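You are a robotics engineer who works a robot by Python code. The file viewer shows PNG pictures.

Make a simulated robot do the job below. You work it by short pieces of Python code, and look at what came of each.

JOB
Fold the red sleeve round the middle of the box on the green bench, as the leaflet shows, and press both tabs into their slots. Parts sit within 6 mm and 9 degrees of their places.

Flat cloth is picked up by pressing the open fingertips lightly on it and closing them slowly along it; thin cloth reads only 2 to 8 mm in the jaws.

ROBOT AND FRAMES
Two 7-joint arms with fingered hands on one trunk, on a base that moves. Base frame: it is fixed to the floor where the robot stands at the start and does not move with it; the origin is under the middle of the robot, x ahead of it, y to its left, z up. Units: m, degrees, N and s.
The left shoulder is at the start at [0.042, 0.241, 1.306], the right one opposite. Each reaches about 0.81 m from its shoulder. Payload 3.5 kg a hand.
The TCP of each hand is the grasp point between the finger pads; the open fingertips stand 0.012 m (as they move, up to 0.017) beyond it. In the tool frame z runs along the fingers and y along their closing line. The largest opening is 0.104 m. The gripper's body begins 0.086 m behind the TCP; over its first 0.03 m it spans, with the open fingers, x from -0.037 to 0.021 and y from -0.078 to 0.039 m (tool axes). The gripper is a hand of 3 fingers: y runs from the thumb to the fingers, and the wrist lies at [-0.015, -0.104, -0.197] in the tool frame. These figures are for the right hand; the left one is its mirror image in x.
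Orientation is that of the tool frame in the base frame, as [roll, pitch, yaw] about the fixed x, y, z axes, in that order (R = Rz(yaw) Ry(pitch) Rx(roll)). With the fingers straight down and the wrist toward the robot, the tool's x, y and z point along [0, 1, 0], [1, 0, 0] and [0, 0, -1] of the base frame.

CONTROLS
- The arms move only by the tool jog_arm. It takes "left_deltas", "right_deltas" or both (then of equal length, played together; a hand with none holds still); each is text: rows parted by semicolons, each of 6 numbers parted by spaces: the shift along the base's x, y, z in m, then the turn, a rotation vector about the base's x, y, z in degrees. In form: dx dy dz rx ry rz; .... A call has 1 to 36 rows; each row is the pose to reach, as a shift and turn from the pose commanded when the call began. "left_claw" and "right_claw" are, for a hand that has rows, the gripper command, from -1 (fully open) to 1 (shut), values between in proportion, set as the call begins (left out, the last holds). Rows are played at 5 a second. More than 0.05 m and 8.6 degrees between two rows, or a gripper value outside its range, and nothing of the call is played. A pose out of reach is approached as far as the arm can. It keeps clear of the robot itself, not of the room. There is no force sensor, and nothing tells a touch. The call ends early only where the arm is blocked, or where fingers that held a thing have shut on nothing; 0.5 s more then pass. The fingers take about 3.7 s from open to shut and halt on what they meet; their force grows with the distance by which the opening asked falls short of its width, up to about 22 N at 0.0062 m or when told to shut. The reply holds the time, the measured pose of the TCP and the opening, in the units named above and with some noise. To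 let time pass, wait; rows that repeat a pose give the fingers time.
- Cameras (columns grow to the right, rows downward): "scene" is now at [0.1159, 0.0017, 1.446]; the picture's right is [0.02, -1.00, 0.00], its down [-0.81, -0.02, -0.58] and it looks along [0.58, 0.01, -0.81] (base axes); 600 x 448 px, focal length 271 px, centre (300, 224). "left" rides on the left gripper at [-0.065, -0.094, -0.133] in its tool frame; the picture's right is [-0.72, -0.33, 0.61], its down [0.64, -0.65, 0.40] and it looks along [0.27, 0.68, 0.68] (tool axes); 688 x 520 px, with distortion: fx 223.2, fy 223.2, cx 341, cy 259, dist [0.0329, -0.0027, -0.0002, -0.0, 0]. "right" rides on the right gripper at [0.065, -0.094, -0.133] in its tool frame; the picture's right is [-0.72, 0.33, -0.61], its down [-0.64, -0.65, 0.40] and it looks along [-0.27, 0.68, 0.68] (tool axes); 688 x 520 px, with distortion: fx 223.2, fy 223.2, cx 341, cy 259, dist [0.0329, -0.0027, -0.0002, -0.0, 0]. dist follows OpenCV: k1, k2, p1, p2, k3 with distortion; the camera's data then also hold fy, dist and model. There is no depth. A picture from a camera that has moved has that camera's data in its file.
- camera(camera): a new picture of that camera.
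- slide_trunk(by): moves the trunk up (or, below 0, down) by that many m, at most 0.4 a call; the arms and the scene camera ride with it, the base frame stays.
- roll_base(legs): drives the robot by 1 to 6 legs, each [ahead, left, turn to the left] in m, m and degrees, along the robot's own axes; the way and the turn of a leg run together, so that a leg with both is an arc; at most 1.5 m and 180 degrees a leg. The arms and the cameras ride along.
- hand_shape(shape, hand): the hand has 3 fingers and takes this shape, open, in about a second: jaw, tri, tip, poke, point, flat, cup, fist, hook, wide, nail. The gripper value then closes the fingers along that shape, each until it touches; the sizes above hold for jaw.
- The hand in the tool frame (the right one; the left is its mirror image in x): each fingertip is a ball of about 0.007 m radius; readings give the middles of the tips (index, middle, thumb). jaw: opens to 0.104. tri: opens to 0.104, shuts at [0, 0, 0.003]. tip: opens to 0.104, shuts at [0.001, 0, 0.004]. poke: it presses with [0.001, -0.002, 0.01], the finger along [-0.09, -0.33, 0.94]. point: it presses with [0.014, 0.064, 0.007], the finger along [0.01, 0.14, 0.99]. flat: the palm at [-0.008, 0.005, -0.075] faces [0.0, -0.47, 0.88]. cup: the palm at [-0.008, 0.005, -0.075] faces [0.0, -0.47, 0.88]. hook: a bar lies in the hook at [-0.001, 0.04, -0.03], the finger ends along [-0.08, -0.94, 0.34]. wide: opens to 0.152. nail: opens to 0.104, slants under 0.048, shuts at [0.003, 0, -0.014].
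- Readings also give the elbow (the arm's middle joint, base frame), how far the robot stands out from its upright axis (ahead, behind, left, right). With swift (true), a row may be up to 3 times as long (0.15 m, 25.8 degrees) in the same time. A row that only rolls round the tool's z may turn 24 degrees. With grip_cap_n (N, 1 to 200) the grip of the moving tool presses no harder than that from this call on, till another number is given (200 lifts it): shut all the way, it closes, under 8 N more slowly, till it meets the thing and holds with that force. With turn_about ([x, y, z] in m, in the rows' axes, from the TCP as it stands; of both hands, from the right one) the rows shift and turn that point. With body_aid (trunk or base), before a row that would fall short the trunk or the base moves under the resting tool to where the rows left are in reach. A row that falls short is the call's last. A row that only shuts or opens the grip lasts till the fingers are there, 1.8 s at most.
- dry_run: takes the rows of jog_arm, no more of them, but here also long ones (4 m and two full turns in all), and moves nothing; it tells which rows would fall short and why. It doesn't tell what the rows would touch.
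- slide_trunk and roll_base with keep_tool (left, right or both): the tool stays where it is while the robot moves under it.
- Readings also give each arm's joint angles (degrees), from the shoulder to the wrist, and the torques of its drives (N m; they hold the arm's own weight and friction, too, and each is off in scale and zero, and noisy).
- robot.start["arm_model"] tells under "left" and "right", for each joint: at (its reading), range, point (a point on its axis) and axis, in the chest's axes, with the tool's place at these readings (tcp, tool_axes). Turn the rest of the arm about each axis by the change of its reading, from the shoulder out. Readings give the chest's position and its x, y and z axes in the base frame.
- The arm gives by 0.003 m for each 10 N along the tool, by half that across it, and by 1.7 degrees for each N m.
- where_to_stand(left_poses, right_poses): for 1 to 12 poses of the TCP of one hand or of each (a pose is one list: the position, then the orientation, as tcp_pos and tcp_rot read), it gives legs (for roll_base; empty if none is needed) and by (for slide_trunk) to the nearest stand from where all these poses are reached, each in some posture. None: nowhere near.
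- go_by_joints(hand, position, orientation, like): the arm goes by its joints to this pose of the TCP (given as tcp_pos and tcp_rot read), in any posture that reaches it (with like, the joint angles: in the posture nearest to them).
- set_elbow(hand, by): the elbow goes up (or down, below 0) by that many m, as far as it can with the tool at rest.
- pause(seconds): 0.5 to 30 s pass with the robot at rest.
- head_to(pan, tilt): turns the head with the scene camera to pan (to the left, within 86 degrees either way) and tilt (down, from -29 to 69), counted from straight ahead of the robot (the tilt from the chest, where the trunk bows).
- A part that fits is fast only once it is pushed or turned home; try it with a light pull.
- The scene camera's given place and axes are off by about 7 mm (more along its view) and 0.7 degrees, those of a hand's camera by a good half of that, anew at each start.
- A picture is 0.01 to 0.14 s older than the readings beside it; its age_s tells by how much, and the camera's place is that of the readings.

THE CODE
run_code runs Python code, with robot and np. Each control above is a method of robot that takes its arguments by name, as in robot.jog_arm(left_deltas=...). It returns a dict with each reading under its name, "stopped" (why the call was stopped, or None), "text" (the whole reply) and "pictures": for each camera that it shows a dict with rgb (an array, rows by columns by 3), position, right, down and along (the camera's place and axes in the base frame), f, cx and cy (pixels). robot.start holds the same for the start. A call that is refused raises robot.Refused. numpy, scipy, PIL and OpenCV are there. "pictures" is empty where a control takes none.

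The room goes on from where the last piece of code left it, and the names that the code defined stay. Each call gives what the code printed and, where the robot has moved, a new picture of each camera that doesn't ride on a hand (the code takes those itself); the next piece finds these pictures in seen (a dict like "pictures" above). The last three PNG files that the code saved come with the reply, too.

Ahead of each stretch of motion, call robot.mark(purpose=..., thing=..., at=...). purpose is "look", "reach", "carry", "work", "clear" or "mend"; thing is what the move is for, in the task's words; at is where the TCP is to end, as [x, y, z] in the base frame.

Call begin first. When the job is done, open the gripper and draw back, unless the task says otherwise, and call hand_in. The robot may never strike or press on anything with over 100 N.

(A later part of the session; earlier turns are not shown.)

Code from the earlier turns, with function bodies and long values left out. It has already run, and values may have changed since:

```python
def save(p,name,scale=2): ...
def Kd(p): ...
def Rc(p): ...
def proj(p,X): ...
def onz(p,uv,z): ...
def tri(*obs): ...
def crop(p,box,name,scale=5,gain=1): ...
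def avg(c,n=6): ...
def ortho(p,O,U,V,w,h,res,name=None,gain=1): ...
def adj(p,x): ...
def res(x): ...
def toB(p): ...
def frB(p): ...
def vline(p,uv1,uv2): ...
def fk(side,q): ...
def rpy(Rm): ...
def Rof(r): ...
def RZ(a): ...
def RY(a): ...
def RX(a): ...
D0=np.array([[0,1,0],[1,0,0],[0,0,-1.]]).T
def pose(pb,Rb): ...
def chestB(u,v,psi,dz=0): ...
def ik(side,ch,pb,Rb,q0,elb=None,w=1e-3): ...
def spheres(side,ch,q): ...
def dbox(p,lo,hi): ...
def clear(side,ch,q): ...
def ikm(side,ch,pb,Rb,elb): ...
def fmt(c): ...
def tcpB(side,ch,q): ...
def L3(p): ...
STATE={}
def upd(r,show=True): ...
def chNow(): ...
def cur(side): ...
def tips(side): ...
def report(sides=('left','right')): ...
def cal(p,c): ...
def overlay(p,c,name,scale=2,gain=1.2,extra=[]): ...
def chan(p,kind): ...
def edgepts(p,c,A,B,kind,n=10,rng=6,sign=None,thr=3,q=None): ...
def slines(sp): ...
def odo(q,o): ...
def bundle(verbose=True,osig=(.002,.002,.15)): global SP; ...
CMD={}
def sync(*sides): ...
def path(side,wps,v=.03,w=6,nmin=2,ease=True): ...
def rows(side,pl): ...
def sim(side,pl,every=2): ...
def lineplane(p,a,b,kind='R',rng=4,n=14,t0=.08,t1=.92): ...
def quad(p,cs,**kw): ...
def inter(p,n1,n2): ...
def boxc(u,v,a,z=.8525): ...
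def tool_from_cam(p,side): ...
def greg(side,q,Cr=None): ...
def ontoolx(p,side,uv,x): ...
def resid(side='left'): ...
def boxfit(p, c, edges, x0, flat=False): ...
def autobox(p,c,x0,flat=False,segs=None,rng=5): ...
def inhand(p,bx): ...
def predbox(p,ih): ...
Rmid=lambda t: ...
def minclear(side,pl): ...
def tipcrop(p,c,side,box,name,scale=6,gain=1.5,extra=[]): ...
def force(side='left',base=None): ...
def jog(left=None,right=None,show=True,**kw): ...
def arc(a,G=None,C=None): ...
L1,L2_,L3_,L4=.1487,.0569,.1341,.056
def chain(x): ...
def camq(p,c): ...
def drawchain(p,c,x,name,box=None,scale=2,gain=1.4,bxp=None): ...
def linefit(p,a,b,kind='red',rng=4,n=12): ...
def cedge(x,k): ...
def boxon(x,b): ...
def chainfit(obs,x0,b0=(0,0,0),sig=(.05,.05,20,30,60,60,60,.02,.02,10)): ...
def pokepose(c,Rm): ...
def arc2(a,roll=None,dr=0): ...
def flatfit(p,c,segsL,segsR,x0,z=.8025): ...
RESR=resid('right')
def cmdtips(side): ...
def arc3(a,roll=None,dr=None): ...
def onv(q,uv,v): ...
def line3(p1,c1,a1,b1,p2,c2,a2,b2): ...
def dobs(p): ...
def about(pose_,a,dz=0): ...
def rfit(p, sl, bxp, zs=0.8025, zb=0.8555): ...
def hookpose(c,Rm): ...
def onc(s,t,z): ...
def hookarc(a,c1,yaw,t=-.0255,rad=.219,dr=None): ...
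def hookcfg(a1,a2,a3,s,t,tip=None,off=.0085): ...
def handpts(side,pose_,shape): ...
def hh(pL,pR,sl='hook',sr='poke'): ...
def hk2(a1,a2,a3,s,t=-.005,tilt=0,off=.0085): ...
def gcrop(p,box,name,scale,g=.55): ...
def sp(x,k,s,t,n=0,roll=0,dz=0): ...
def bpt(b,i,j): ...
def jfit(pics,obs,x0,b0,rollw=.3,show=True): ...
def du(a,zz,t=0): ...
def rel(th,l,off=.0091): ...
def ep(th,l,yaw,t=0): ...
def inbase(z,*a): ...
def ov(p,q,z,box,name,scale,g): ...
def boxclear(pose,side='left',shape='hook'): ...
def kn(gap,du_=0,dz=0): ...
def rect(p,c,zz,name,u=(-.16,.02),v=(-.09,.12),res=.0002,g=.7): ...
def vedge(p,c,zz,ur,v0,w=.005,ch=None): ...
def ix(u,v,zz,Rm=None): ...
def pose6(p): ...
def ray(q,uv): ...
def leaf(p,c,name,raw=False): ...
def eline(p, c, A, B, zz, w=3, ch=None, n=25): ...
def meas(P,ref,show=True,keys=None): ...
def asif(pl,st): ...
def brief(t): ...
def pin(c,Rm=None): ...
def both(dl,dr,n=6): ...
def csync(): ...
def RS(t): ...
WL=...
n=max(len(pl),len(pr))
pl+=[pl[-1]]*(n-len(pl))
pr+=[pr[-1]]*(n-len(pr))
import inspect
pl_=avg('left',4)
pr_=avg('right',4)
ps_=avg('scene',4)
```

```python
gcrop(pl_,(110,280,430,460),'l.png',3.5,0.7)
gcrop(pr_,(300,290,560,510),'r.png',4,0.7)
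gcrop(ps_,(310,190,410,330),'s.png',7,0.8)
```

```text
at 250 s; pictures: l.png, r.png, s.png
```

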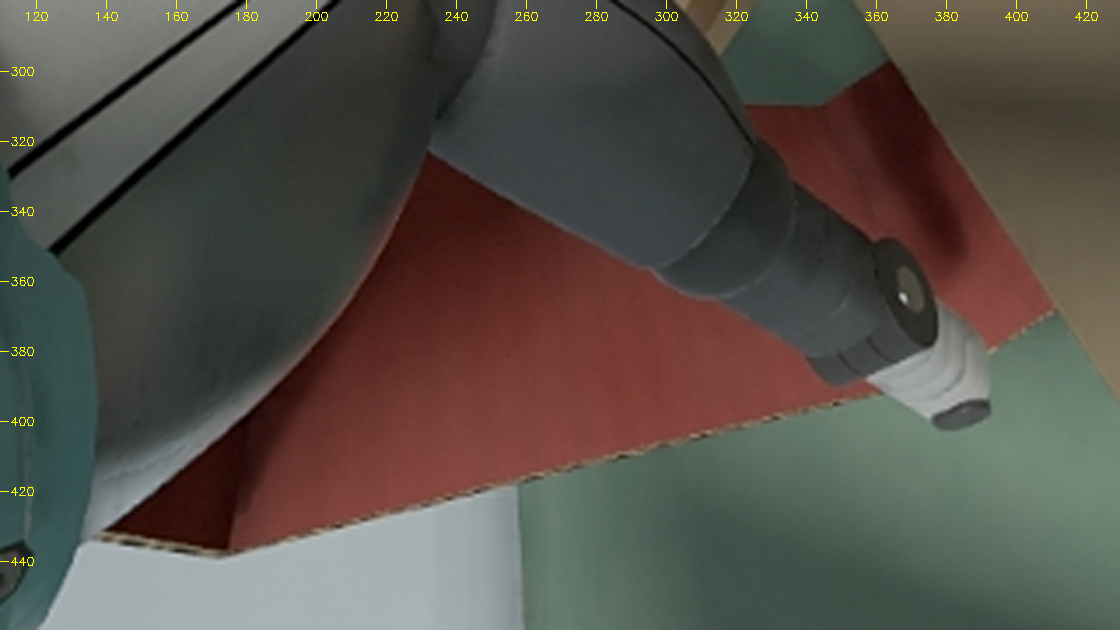

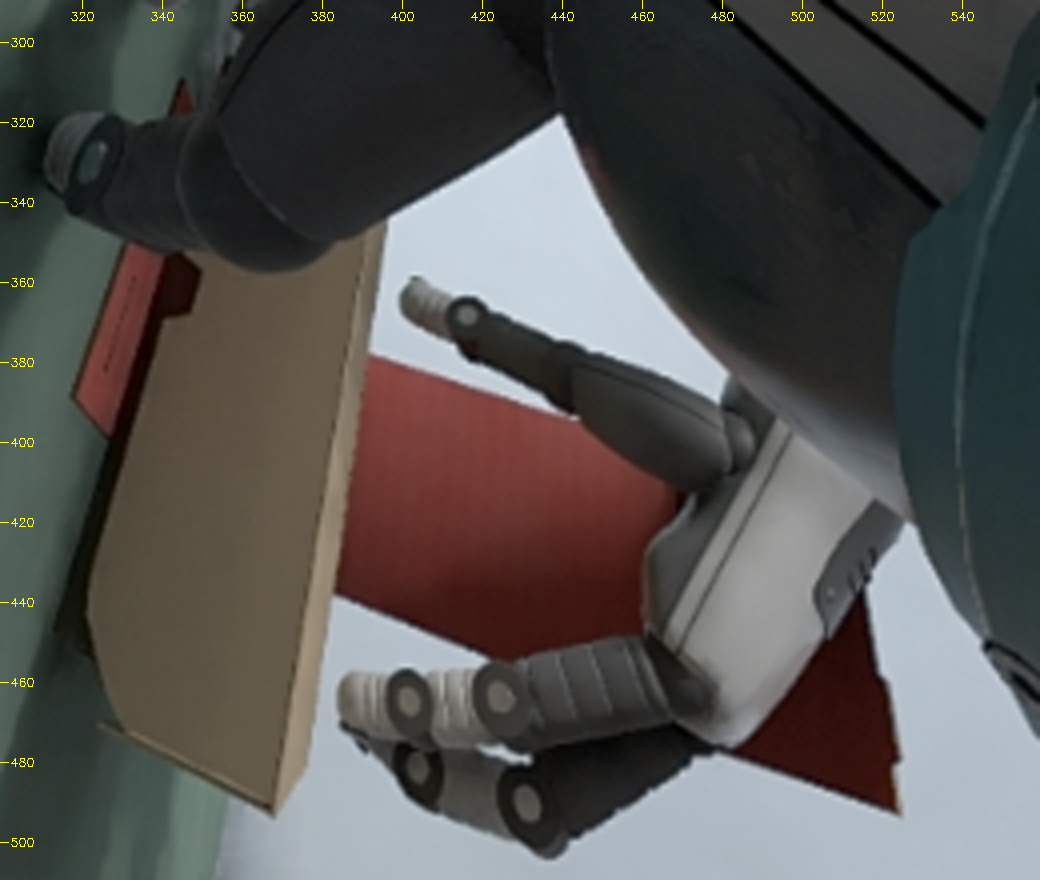

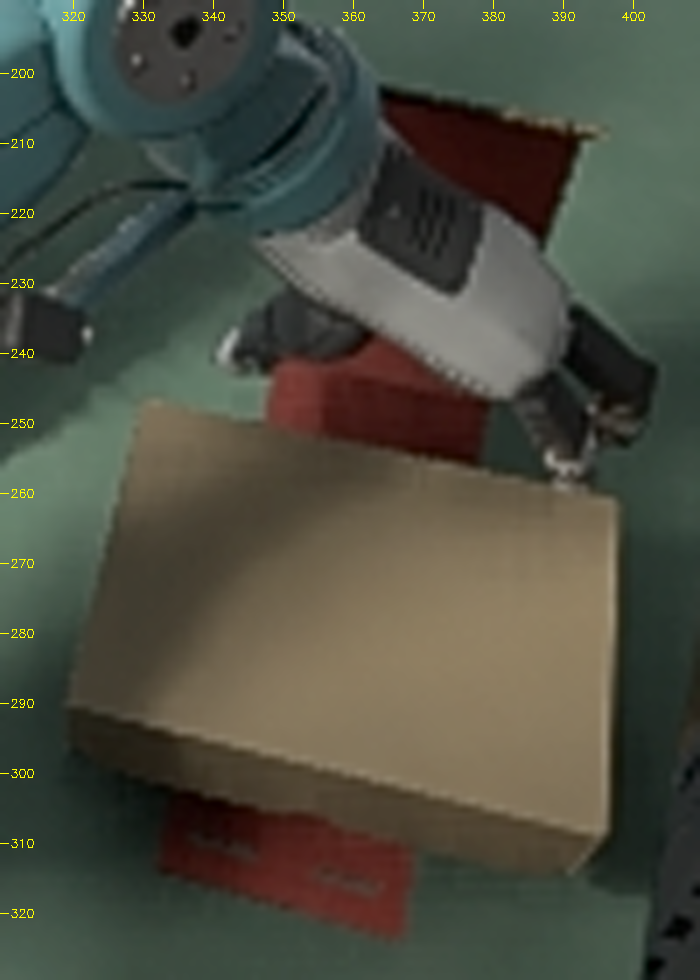

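```python
obs=[('left',('b',-1,-1),(398.5,123.5)),('left',('b',1,-1),(334.5,249)),('left',('b',1,1),(448,421)),('left',(0,0,-.04),(500,135.5)),('left',(0,0,.04),(643,166.5)),('left',(2,0,-.04),(345,309.5)),('left',(3,0,.04),(174.5,438)),
('right',(0,0,.04),(345.5,309)),('right',(0,0,-.04),(317.5,388)),('right',('b',-1,-1),(368,493.5)),('right',(3,L4,-.04),(525,492.5)),
('scene',('b',1,1),(329.5,246.5)),('scene',('b',1,-1),(397.5,260.5)),('scene',('b',-1,-1),(396,309)),('scene',('b',-1,1),(319,290)),('scene',(0,0,.04),(331.8,313.5)),('scene',(0,0,-.04),(366.7,323.7)),('scene',(3,L4,-.04),(393,208.5))]
z,cq=jfit({'left':pl_,'right':pr_,'scene':ps_},obs,np.array([.04,.0177,5,0,20,20,60]),np.array([-.03,.01,5,.8555,0]),rollw=2)
drawchain(pl_,'left',z[:7],'l.png',scale=1.5)
drawchain(ps_,'scene',z[:7],'s.png',box=(310,190,410,330),scale=6)
for k in range(1,4):print(k,np.round(sp(z[:7],k,0,0),4))
print([np.round(bpt(z[8:13],i,j),4) for i in(-1,1) for j in (-1,1)])
report(['left','right']);print(tips('left'),tips('right'))
print(force('left'),force('right',RESR))
```

```text
sleeve [ 0.0357  0.0289  6.195   0.116  35.0378 51.8844 50.3872 -0.146 ] total 137.3 box [-0.0274  0.0189  8.1678  0.8561  0.4564] cams [ 0.      0.0011  0.0003 -0.0024 -0.4429 -0.0206  0.0004 -0.0005  0.0001 -0.2041 -0.194   0.0466 -0.0004 -0.0006  0.0005  0.2262  0.0901 -0.4856]
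res [[0.4, 0.4], [-1.0, -0.9], [0.1, 0.1], [0.0, 0.2], [-0.0, -0.1], [0.2, -0.1], [0.1, 0.1], [-0.4, -0.0], [0.7, 0.1], [-0.4, 0.2], [0.1, -0.2], [-0.5, -0.3], [-0.2, -0.2], [0.0, -0.3], [-0.5, 0.3], [-0.4, 0.3], [0.0, -0.1], [1.5, 0.4]]
box rel (ideal -0.0676,0) [-0.0639 -0.0031] c3 [0.0888 0.0351 0.9684] end [0.0478 0.0308 1.0063] slot [-0.0987  0.0143  0.8014]
1 [0.0357 0.0289 0.8018]
2 [0.082  0.034  0.8346]
3 [0.0889 0.0347 0.9685]
[array([-0.0778, -0.0722,  0.8554]), array([-0.1014,  0.0922,  0.8567]), array([ 0.0465, -0.0543,  0.8554]), array([0.0229, 0.11  , 0.8567])]
t 249.8 base [-0.5129 -0.0063] -18.8 chest [-0.4783 -0.0186  1.252 ]
left tcp [0.0456 0.0224 0.8717] y [ 0.036 -0.999 -0.003] z [ 0.304  0.014 -0.953] w 0.1007 
   q [24.9, 24.0, -15.1, 97.3, 48.2, -73.7, -56.7] tau [10.29, 2.8, 3.13, 4.81, 0.26, 0.52, 0.05] 
   elbow [-0.2292  0.2738  0.9969] 0.077 palm/post tips [[0.0431, -0.0351, 0.868], [0.0588, -0.0367, 0.8708], [0.0441, 0.0826, 0.8699]]
right tcp [-0.1777  0.0153  0.811 ] y [-0.004  1.     0.001] z [ 0.669  0.004 -0.743] w 0.0319 
   q [45.5, 13.7, -99.4, 103.7, 0.2, -41.0, -7.5] tau [5.8, -2.01, 3.13, 2.61, 0.11, 0.11, 0.14] 
   elbow [-0.3705 -0.3561  1.0165] 0.044 palm/bench tips [[-0.1749, 0.0377, 0.8083], [-0.2029, 0.0121, 0.8527], [-0.1764, -0.0079, 0.8094]]
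[[ 0.0431 -0.0351  0.868 ]
 [ 0.0588 -0.0367  0.8708]
 [ 0.0441  0.0826  0.8699]] [[-0.1749  0.0377  0.8083]
 [-0.2029  0.0121  0.8527]
 [-0.1764 -0.0079  0.8094]]
[ 0.8 -0.4 -1. ] [-2.4 -3.5  7.3]
at 250 s; pictures: l.png, s.png
```

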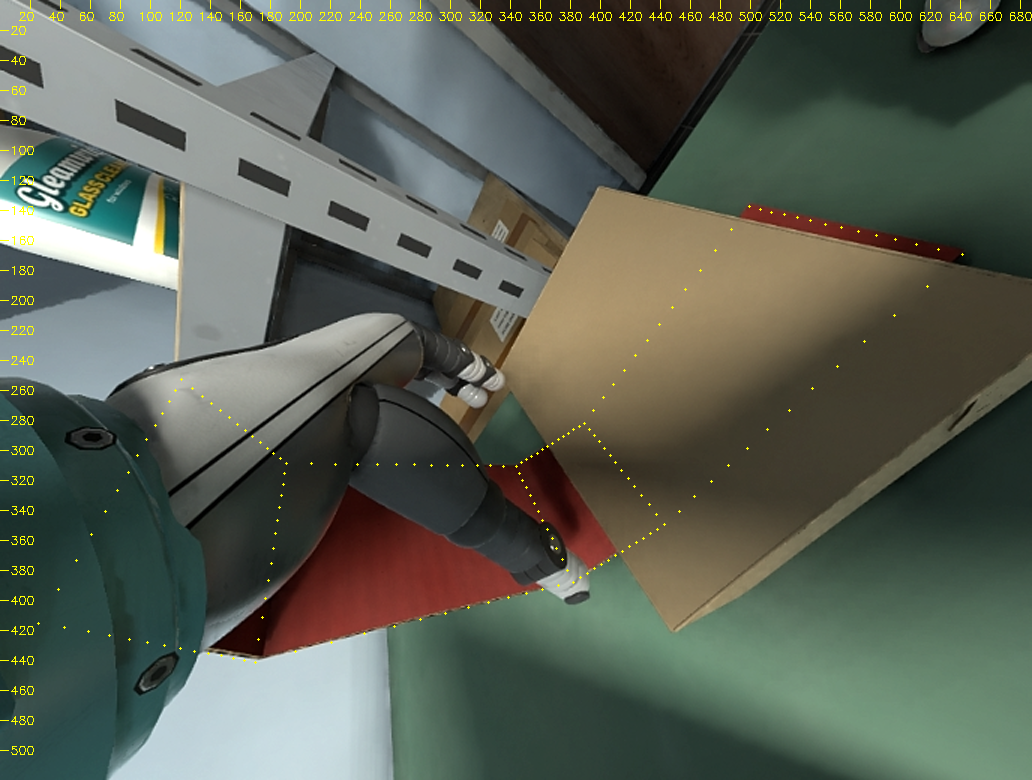

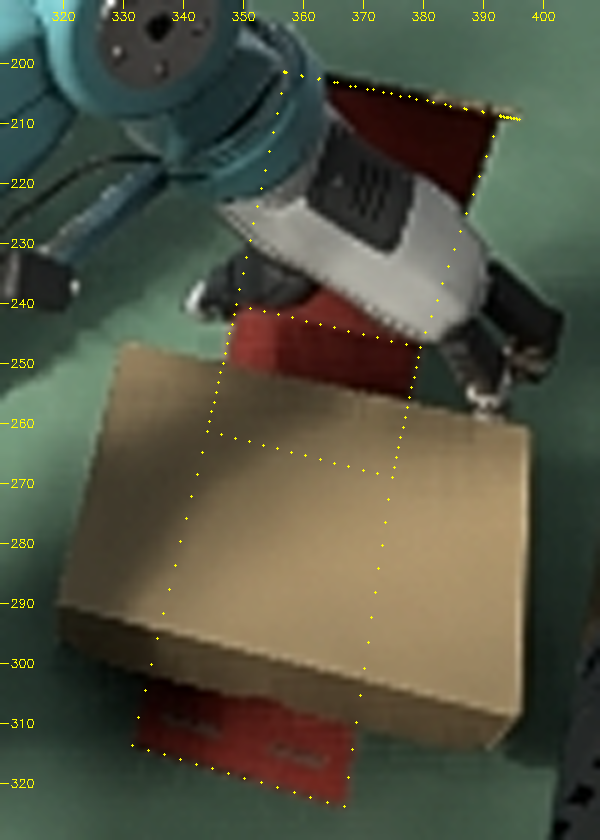

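```python
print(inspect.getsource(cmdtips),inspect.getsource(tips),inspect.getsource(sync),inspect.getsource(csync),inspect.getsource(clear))
c1=z[:2].copy();ya=z[2];bx=z[8:13].copy()
def RSy(y,t): return RZ(y)@RY(-t)@RZ(-90)@D0
pc,Rc=cur('left');TL=(tips('left')-pc)@Rc
print(np.round(TL,4),CMD['left'][0])
def inbox(P,b=None):
    b=bx if b is None else b
    return np.round((np.atleast_2d(P)-[b[0],b[1],b[3]])@RZ(b[2]),4)
R1=RSy(8.8,20)
for p_ in ([.0505,.027,.869],[.0505,.027,.852],[.040,.026,.852]):
    print(inbox(np.array(p_)+TL@R1.T).tolist())
pl=path('left',[([.0505,.027,.870],R1),([.0505,.027,.853],R1),([.041,.026,.852],R1)],v=.006,w=3)
sim('left',pl)
```

```text
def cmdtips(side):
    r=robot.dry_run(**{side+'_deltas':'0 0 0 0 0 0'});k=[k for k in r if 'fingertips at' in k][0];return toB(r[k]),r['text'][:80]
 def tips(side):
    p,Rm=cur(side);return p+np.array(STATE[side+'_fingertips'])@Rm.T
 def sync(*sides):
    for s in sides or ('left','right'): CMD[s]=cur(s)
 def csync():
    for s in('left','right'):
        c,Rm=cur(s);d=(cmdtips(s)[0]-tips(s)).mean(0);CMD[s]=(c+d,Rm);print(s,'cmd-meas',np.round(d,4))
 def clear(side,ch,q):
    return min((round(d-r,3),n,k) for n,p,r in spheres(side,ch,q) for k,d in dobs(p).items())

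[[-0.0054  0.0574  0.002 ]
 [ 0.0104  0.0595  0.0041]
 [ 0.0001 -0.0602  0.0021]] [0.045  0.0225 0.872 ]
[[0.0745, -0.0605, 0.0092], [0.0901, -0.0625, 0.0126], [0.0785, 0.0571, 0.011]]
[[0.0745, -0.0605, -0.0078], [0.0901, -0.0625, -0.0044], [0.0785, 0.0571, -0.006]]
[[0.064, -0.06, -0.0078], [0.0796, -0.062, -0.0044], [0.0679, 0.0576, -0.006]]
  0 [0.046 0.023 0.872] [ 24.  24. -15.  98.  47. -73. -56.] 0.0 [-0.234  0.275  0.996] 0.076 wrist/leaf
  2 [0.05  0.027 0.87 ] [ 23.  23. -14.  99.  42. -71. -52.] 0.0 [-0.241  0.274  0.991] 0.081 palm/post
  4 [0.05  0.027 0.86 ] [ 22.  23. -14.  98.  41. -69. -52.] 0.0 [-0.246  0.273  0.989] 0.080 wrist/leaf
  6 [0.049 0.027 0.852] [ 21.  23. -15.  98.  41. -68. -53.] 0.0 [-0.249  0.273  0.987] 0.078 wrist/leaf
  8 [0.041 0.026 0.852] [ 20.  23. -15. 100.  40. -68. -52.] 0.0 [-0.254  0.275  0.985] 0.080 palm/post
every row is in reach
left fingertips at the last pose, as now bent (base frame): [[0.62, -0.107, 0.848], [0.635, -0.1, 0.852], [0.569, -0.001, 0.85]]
at 250 s; pictures: scene
```

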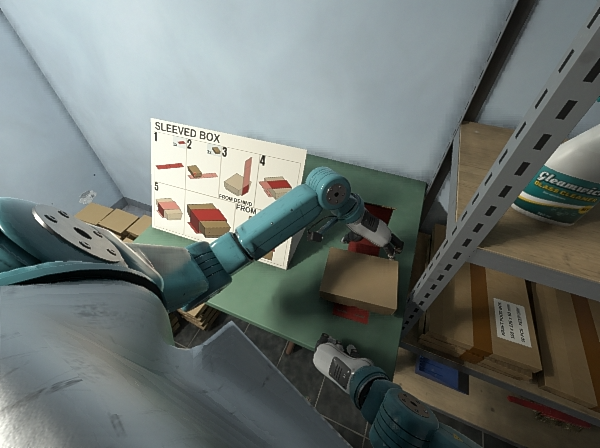

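```python
robot.mark(purpose='mend',thing='box',at=L3(frB([.0425,.0265,.853])))
pl=path('left',[([.0510,.027,.869],R1),([.0510,.027,.856],R1),([.0495,.027,.853],R1),([.0425,.0265,.853],R1)],v=.005,w=3)
jog(left=pl);print(force('left'))
pl_=avg('left',4); pr_=avg('right',4); ps_=avg('scene',4)
gcrop(pl_,(150,100,688,460),'l.png',2,0.7)
gcrop(pr_,(300,290,560,510),'r.png',4,0.7)
gcrop(ps_,(310,190,410,330),'s.png',7,0.8)
```

```text
t 251.9 base [-0.5129 -0.0063] -18.8 chest [-0.4783 -0.0187  1.252 ]
left tcp [0.0422 0.0272 0.8559] y [ 0.151 -0.989 -0.   ] z [ 0.34   0.052 -0.939] w 0.1007 
   q [20.4, 23.0, -14.9, 99.6, 40.8, -68.4, -51.8] tau [9.21, 2.31, 2.45, 4.97, 0.14, 0.5, 0.08] 
   elbow [-0.2506  0.2783  0.9846] 0.080 palm/post tips [[0.0465, -0.0302, 0.8522], [0.0622, -0.0299, 0.8556], [0.0339, 0.0868, 0.854]]
[ 1.   0.1 -0.3]
at 252 s; pictures: scene, l.png, r.png, s.png
```

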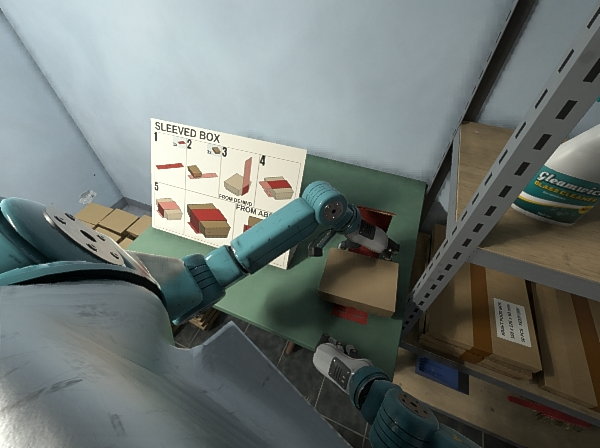

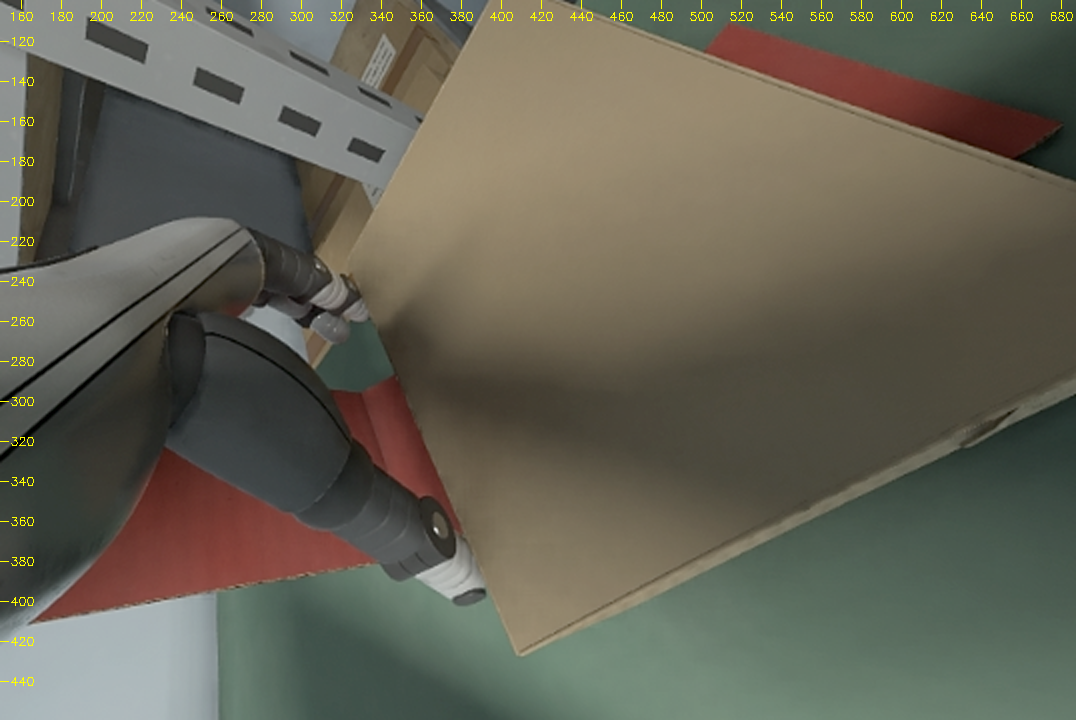

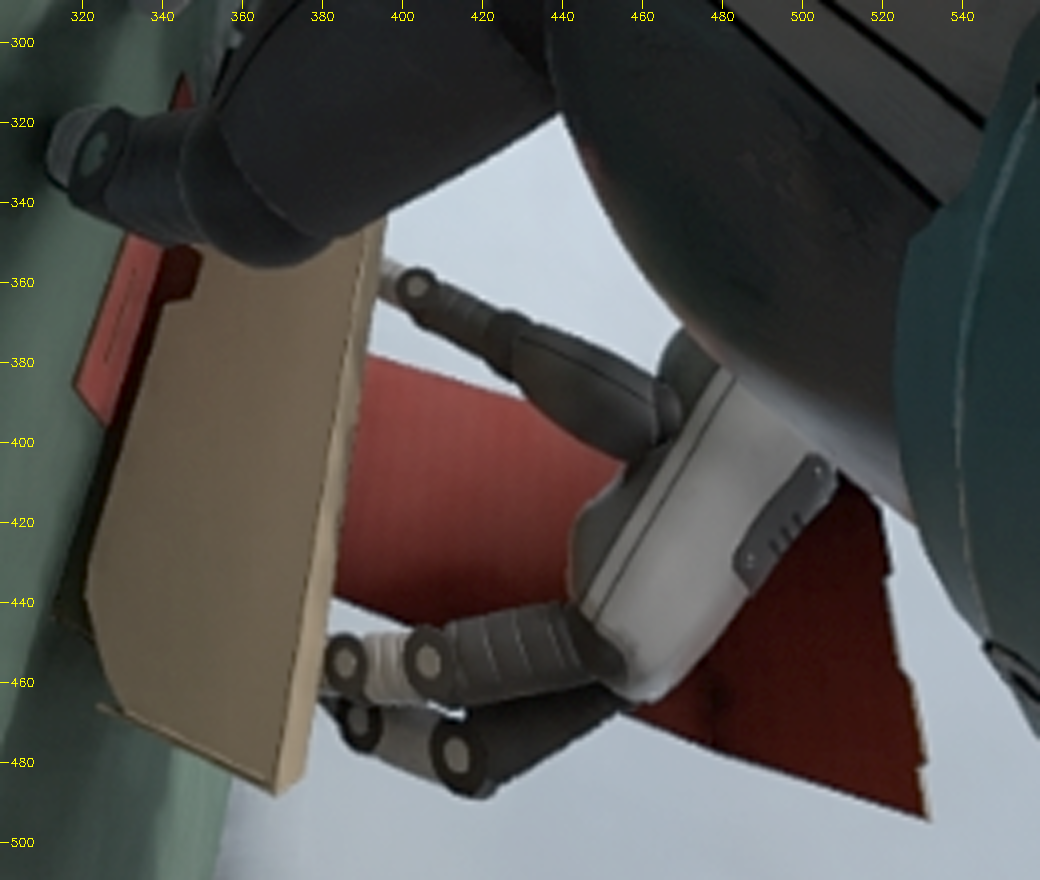

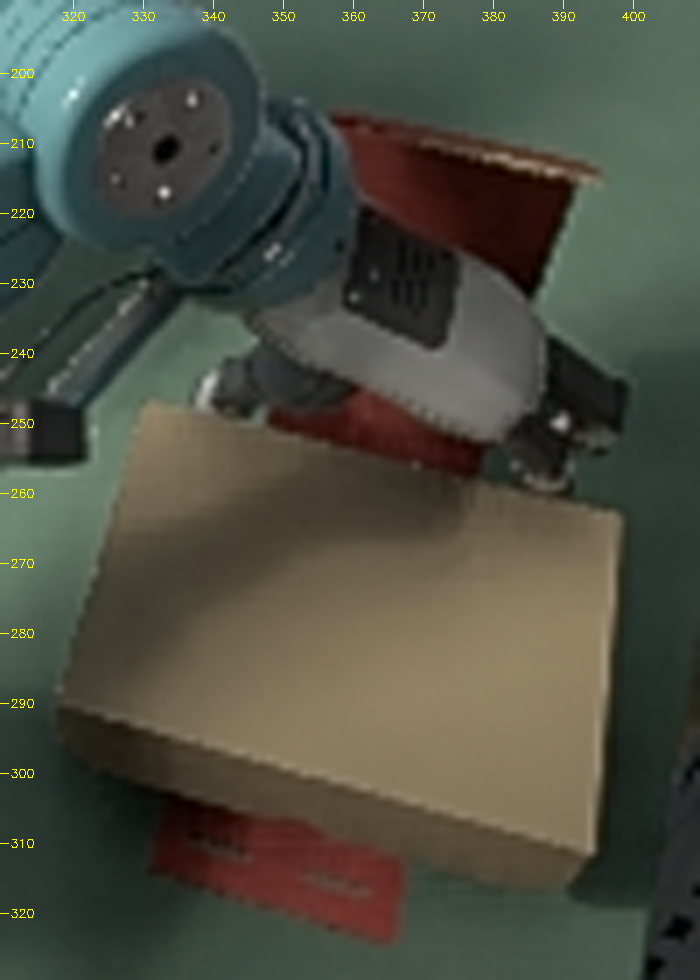

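```python
gcrop(pl_,(360,60,688,200),'l.png',3,0.7)
obs=[('left',('b',1,-1),(324,228)),('left',('b',1,1),(409,427)),('left',(0,0,-.04),(513,111)),('left',(0,0,.04),(680,162)),('left',(2,0,-.04),(330.5,295)),
('right',(0,0,.04),(345.5,307.5)),('right',(0,0,-.04),(318,385.5)),('right',('b',-1,-1),(368,488.5)),('right',(3,L4,-.04),(532,494.5)),
('scene',('b',1,1),(329.5,247)),('scene',('b',1,-1),(398,262.5)),('scene',('b',-1,-1),(394.3,311)),('scene',('b',-1,1),(317.5,290)),('scene',(0,0,.04),(330.7,313.7)),('scene',(0,0,-.04),(365.3,324.7)),('scene',(3,L4,-.04),(395,215.5))]
z,cq=jfit({'left':pl_,'right':pr_,'scene':ps_},obs,z[:7],np.array([-.03,.019,6,.8555,0]),rollw=2)
csync();print(CMD['left'][0],CMD['right'][0]);print(tips('left'),tips('right'))
print(inbox(tips('left'),z[8:13]))
```

```text
Traceback (most recent call last):
  File "code83", line 9, in jfit
    cams=list(pics);Q={c:camq(pics[c],c) for c in cams}
                         ~~~~^^^^^^^^^^^
  File "code51", line 11, in camq
    def camq(p,c): return odo(cal(p,c),ODO[max(ODO)])
                              ~~~^^^^^
  File "code14", line 2, in cal
    def cal(p,c): return adj(p,CAL[c])
                         ~~~^^^^^^^^^^
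  File "code5", line 4, in adj
    q=dict(p); Rm=Rc(p).T@Rot.from_rotvec(x[3:]).as_matrix()
                  ~~^^^
TypeError: 'numpy.ndarray' object is not callable
at 252 s; pictures: l.png
```

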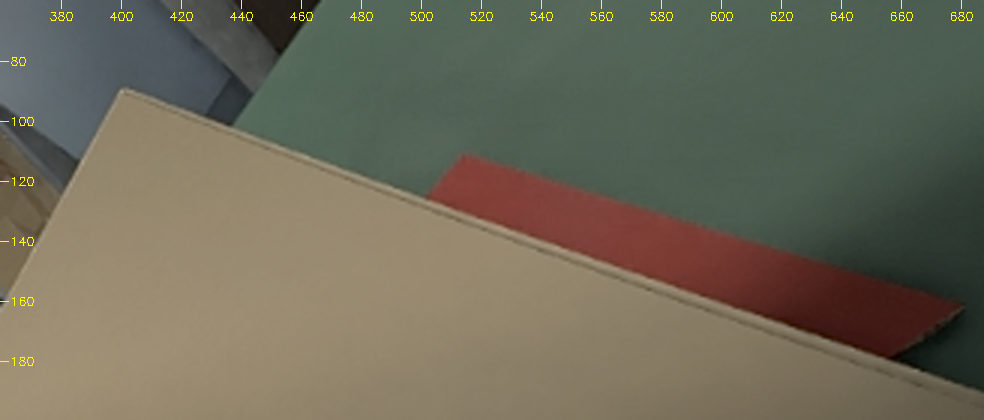

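```python
import types
def Rc(p): return np.array([p['right'],p['down'],p['along']])
def names(co):
    s=set(co.co_names)
    for c in co.co_consts:
        if isinstance(c,types.CodeType): s|=names(c)
    return s
G=globals();used={}
for n_,f in list(G.items()):
    if isinstance(f,types.FunctionType) and f.__globals__ is G:
        for k in names(f.__code__):
            if k in G: used.setdefault(k,[]).append(n_)
print({k:used.get(k) for k in ['pc','bx','R1','TL','pl','obs','f','G','p_']})
print(sorted(used))
obs.append(('left',('b',-1,-1),(400,88.5)))
z,cq=jfit({'left':pl_,'right':pr_,'scene':ps_},obs,z[:7],np.array([-.03,.019,6,.8555,0]),rollw=2)
csync();print(CMD['left'][0],CMD['right'][0]);print(tips('left'),tips('right'))
print(inbox(tips('left'),z[8:13]))
```

```text
{'pc': None, 'bx': ['boxclear', 'kn', 'inbox'], 'R1': None, 'TL': None, 'pl': None, 'obs': None, 'f': ['kn'], 'G': None, 'p_': None}
['AM', 'BLn', 'BW', 'C1', 'CAL', 'CAMP', 'CAMR', 'CMD', 'CR', 'D0', 'ER', 'Ecmd', 'G0', 'GM', 'GR', 'HK', 'HM', 'Image', 'KN', 'Kd', 'L', 'L1', 'L2_', 'L3', 'L3_', 'L4', 'LO', 'LU', 'LV', 'NT', 'ODO', 'Ob', 'PK', 'PT', 'PV', 'PchipInterpolator', 'R', 'RB', 'RES0', 'RL0', 'RR0', 'RX', 'RY', 'RZ', 'Rad', 'Rb', 'Rc', 'Rk', 'Rn', 'Rof', 'Rot', 'Rp', 'Rpl', 'Rt0', 'S', 'SL', 'SP', 'STATE', 'Slerp', 'T', 'TB', 'TH', 'VIEWS', 'X', 'Ys', 'Yw', 'ZB', 'adj', 'b_now', 'boxc', 'boxfit', 'boxon', 'bpt', 'bx', 'c1', 'cal', 'camq', 'cedge', 'chNow', 'chain', 'chan', 'clear', 'cmdtips', 'crop', 'cur', 'cv2', 'dbox', 'dobs', 'edgepts', 'eline', 'f', 'fk', 'flat', 'fmt', 'frB', 'gaussian_filter1d', 'gcrop', 'greg', 'h_now', 'handpts', 'ik', 'keys', 'least_squares', 'linefit', 'lineplane', 'map_coordinates', 'names', 'np', 'nrm', 'odo', 'onz', 'pL0', 'pR0', 'proj', 'pts', 'r_', 'ray',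 'rect', 'rel', 'report', 'resid', 'robot', 'rows', 'rpy', 'save', 'slines', 'sp', 'spheres', 'sync', 'tcpB', 'th', 'tips', 'tl', 'toB', 'tool_from_cam', 'tri', 'types', 'upd', 'x', 'ya']
sleeve [ 0.0338  0.0282  5.2318 -0.1172 39.2346 52.8347 49.3707  0.0335] total 141.4 box [-0.0315  0.0194  6.0718  0.8554  0.0713] cams [-0.0005 -0.0002 -0.0002  0.0201 -0.0819  0.0161  0.0008  0.0003  0.0005  0.0034 -0.18    0.1172 -0.0003 -0.0001  0.0002  0.0463  0.0729 -0.2367]
res [[-0.7, 1.7], [-0.1, -0.3], [1.0, 0.4], [-0.3, -0.3], [-0.1, 0.1], [-0.0, 0.1], [0.4, 0.1], [-0.2, -0.0], [0.0, -0.1], [0.3, -0.5], [0.1, 0.3], [0.0, 0.4], [-0.5, 0.2], [-0.3, -0.0], [0.4, -0.4], [0.1, -0.0], [0.3, -0.6]]
box rel (ideal -0.0676,0) [-0.0658 -0.0028] c3 [0.0733 0.0317 0.9711] end [0.0297 0.0277 1.0061] slot [-0.1008  0.0159  0.8015]
left cmd-meas [ 0.0002 -0.0007 -0.0029]
right cmd-meas [ 0.0001 -0.0018 -0.003 ]
[0.0424 0.0264 0.853 ] [-0.1782  0.0144  0.8082]
[[ 0.0465 -0.0302  0.8522]
 [ 0.0622 -0.0299  0.8556]
 [ 0.0339  0.0868  0.854 ]] [[-0.1764  0.0352  0.8097]
 [-0.204   0.0122  0.854 ]
 [-0.1757 -0.0053  0.8104]]
[[ 0.0723 -0.0576 -0.0032]
 [ 0.0879 -0.059   0.0002]
 [ 0.0721  0.0601 -0.0014]]
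at 252 s; pictures: scene
```

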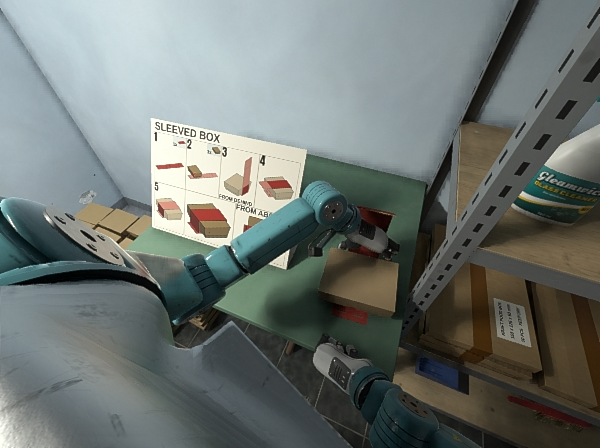

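```python
R1=RSy(7.3,20)
pl=path('left',[([.0365,.0275,.852],R1)],v=.003,w=3)
jog(left=pl);print(force('left'))
pl_=avg('left',4); pr_=avg('right',4); ps_=avg('scene',4)
gcrop(pl_,(300,70,688,440),'l.png',2.7,0.7)
gcrop(pr_,(300,290,560,510),'r.png',4,0.7)
gcrop(ps_,(310,190,410,330),'s.png',7,0.8)
```

```text
t 253.2 base [-0.5129 -0.0063] -18.8 chest [-0.4784 -0.0187  1.252 ]
left tcp [0.0369 0.0285 0.8501] y [ 0.132 -0.991  0.   ] z [ 0.336  0.045 -0.941] w 0.1007 
   q [19.4, 23.5, -14.8, 100.2, 42.0, -68.3, -52.6] tau [9.08, 2.84, 2.38, 5.0, 0.2, 0.49, 0.1] 
   elbow [-0.2559  0.2791  0.984 ] 0.082 palm/post tips [[0.0392, -0.0307, 0.8463], [0.0559, -0.029, 0.8498], [0.0298, 0.0883, 0.8482]]
[ 1.3 -0.2 -0.7]
at 253 s; pictures: scene, l.png, r.png, s.png
```

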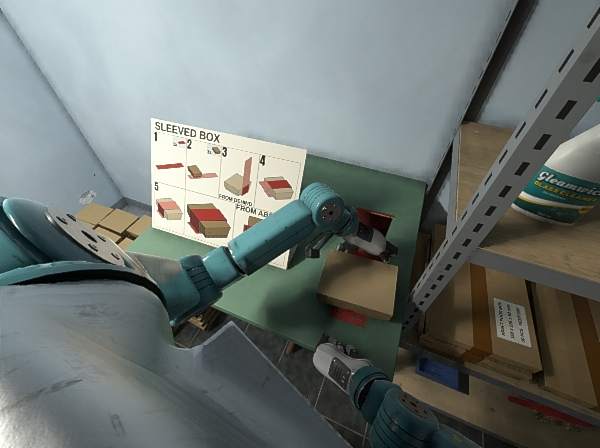

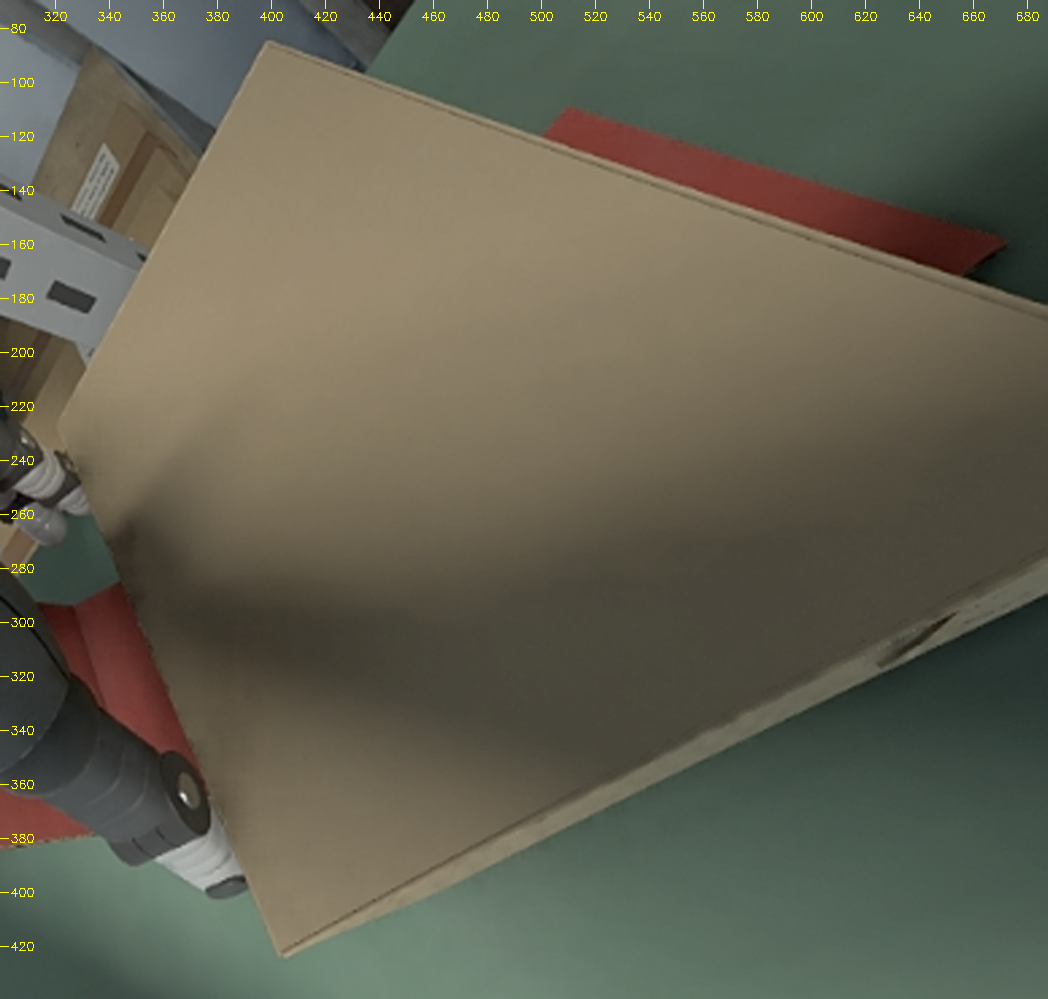

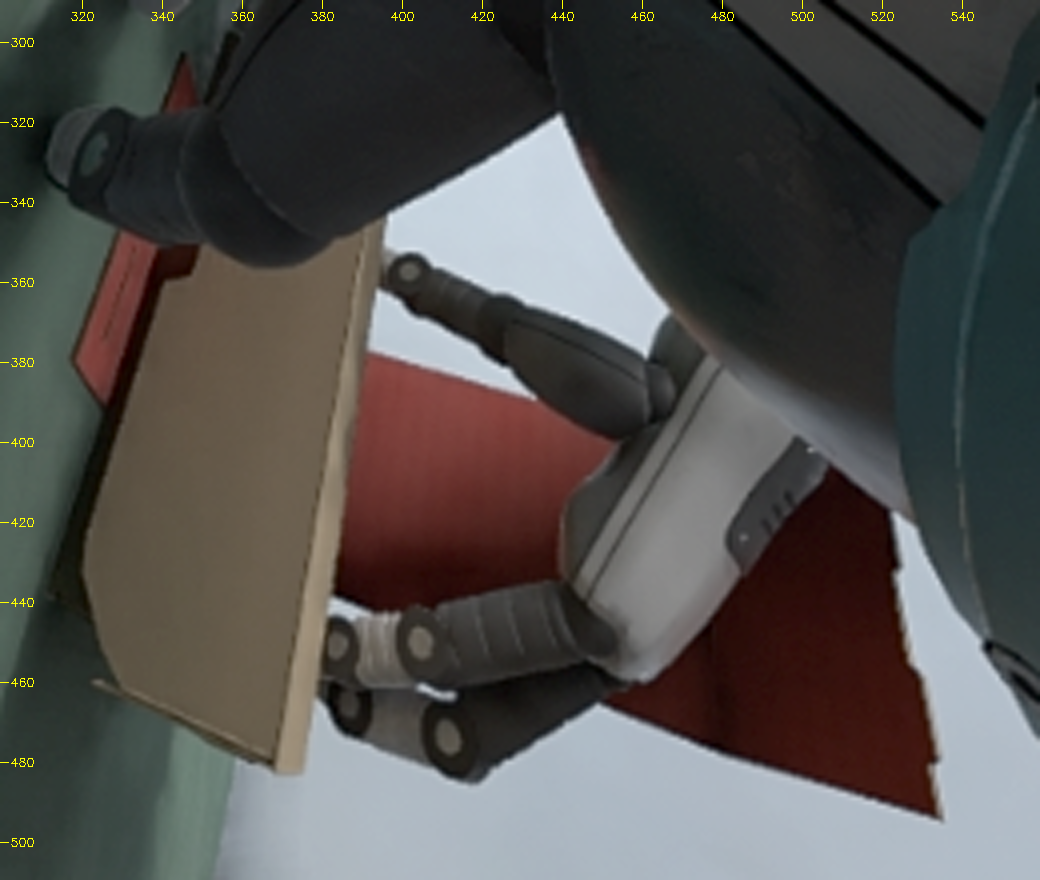

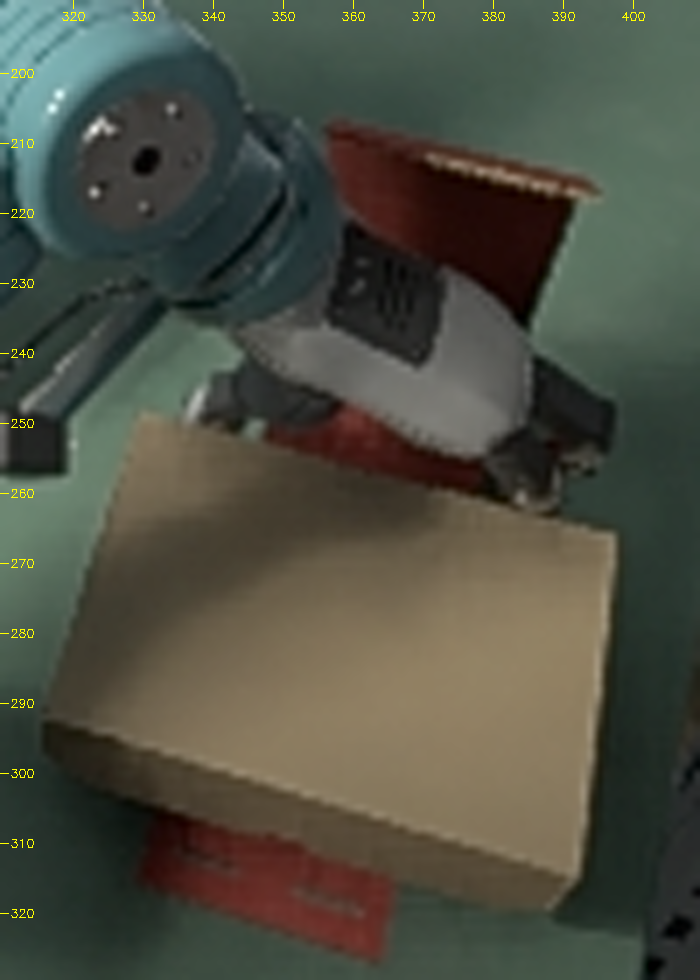

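```python
obs=[('left',('b',1,-1),(321,226.5)),('left',('b',1,1),(404,424)),('left',('b',-1,-1),(398.3,84.3)),('left',(0,0,-.04),(509.3,109)),('left',(0,0,.04),(672.5,159)),('left',(2,0,-.04),(327.5,293.5)),
('right',(0,0,.04),(345.7,302.5)),('right',(0,0,-.04),(317.5,379)),('right',('b',-1,-1),(368,482.5)),('right',(3,L4,-.04),(535,494.3)),
('scene',('b',1,1),(328.7,248.3)),('scene',('b',1,-1),(397.3,265.7)),('scene',('b',-1,-1),(392,314.5)),('scene',('b',-1,1),(315.5,291.7)),('scene',(0,0,.04),(328.7,315.3)),('scene',(0,0,-.04),(363.5,327)),('scene',(3,L4,-.04),(395,217))]
z,cq=jfit({'left':pl_,'right':pr_,'scene':ps_},obs,z[:7],np.array([-.037,.019,5,.8555,0]),rollw=2)
print(inbox(tips('left'),z[8:13]),tips('right'))
```

```text
sleeve [ 0.0277  0.027   4.0754 -0.128  37.9761 54.1271 47.1743  0.0248] total 139.3 box [-0.0387  0.02    4.9869  0.8553  0.1132] cams [-0.0006  0.0001  0.0001  0.0238  0.0355 -0.0565  0.0009  0.      0.0005  0.0218 -0.1748  0.0023 -0.0003 -0.0001  0.0002 -0.0684  0.0407 -0.1735]
res [[-0.2, 0.7], [-0.0, -0.1], [-0.1, -0.3], [0.8, 0.3], [-0.2, -0.2], [-0.1, 0.1], [-0.1, 0.0], [0.4, 0.3], [-0.2, -0.1], [0.0, -0.0], [0.3, -0.3], [0.1, 0.0], [0.3, 0.3], [-0.6, 0.1], [-0.2, -0.0], [0.1, -0.2], [-0.0, -0.0]]
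box rel (ideal -0.0676,0) [-0.0667 -0.0023] c3 [0.0679 0.0298 0.9701] end [0.0257 0.0268 1.0067] slot [-0.1072  0.0174  0.8015]
[[ 0.0732 -0.0572 -0.009 ]
 [ 0.0899 -0.057  -0.0055]
 [ 0.0741  0.0621 -0.0071]] [[-0.1765  0.0351  0.8097]
 [-0.204   0.0121  0.854 ]
 [-0.1757 -0.0054  0.8104]]
at 253 s; pictures: none, as the robot has not moved
```

```python
R1=RSy(5.5,20)
robot.mark(purpose='mend',thing='box',at=L3(frB([.0185,.0275,.852])))
pl=path('left',[([.0185,.0275,.852],R1)],v=.006,w=3)
jog(left=pl);print(force('left'))
pl_=avg('left',4); pr_=avg('right',4); ps_=avg('scene',4)
gcrop(pl_,(300,70,688,440),'l.png',2.7,0.7)
gcrop(pr_,(300,270,570,510),'r.png',4,0.7)
gcrop(ps_,(305,200,405,340),'s.png',7,0.8)
```

```text
t 254.5 base [-0.5129 -0.0063] -18.8 chest [-0.4782 -0.0187  1.2516]
left tcp [0.019  0.0261 0.8524] y [ 0.099 -0.995  0.   ] z [ 0.339  0.034 -0.94 ] w 0.1007 
   q [16.7, 23.7, -14.3, 104.0, 42.1, -69.3, -53.1] tau [8.79, 2.4, 2.38, 4.9, 0.17, 0.43, 0.01] 
   elbow [-0.2669  0.2863  0.98  ] 0.082 palm/post tips [[0.0193, -0.0332, 0.8486], [0.036, -0.032, 0.8521], [0.0138, 0.0861, 0.8505]]
[ 0.9 -0.  -0.4]
at 255 s; pictures: scene, l.png, r.png, s.png
```

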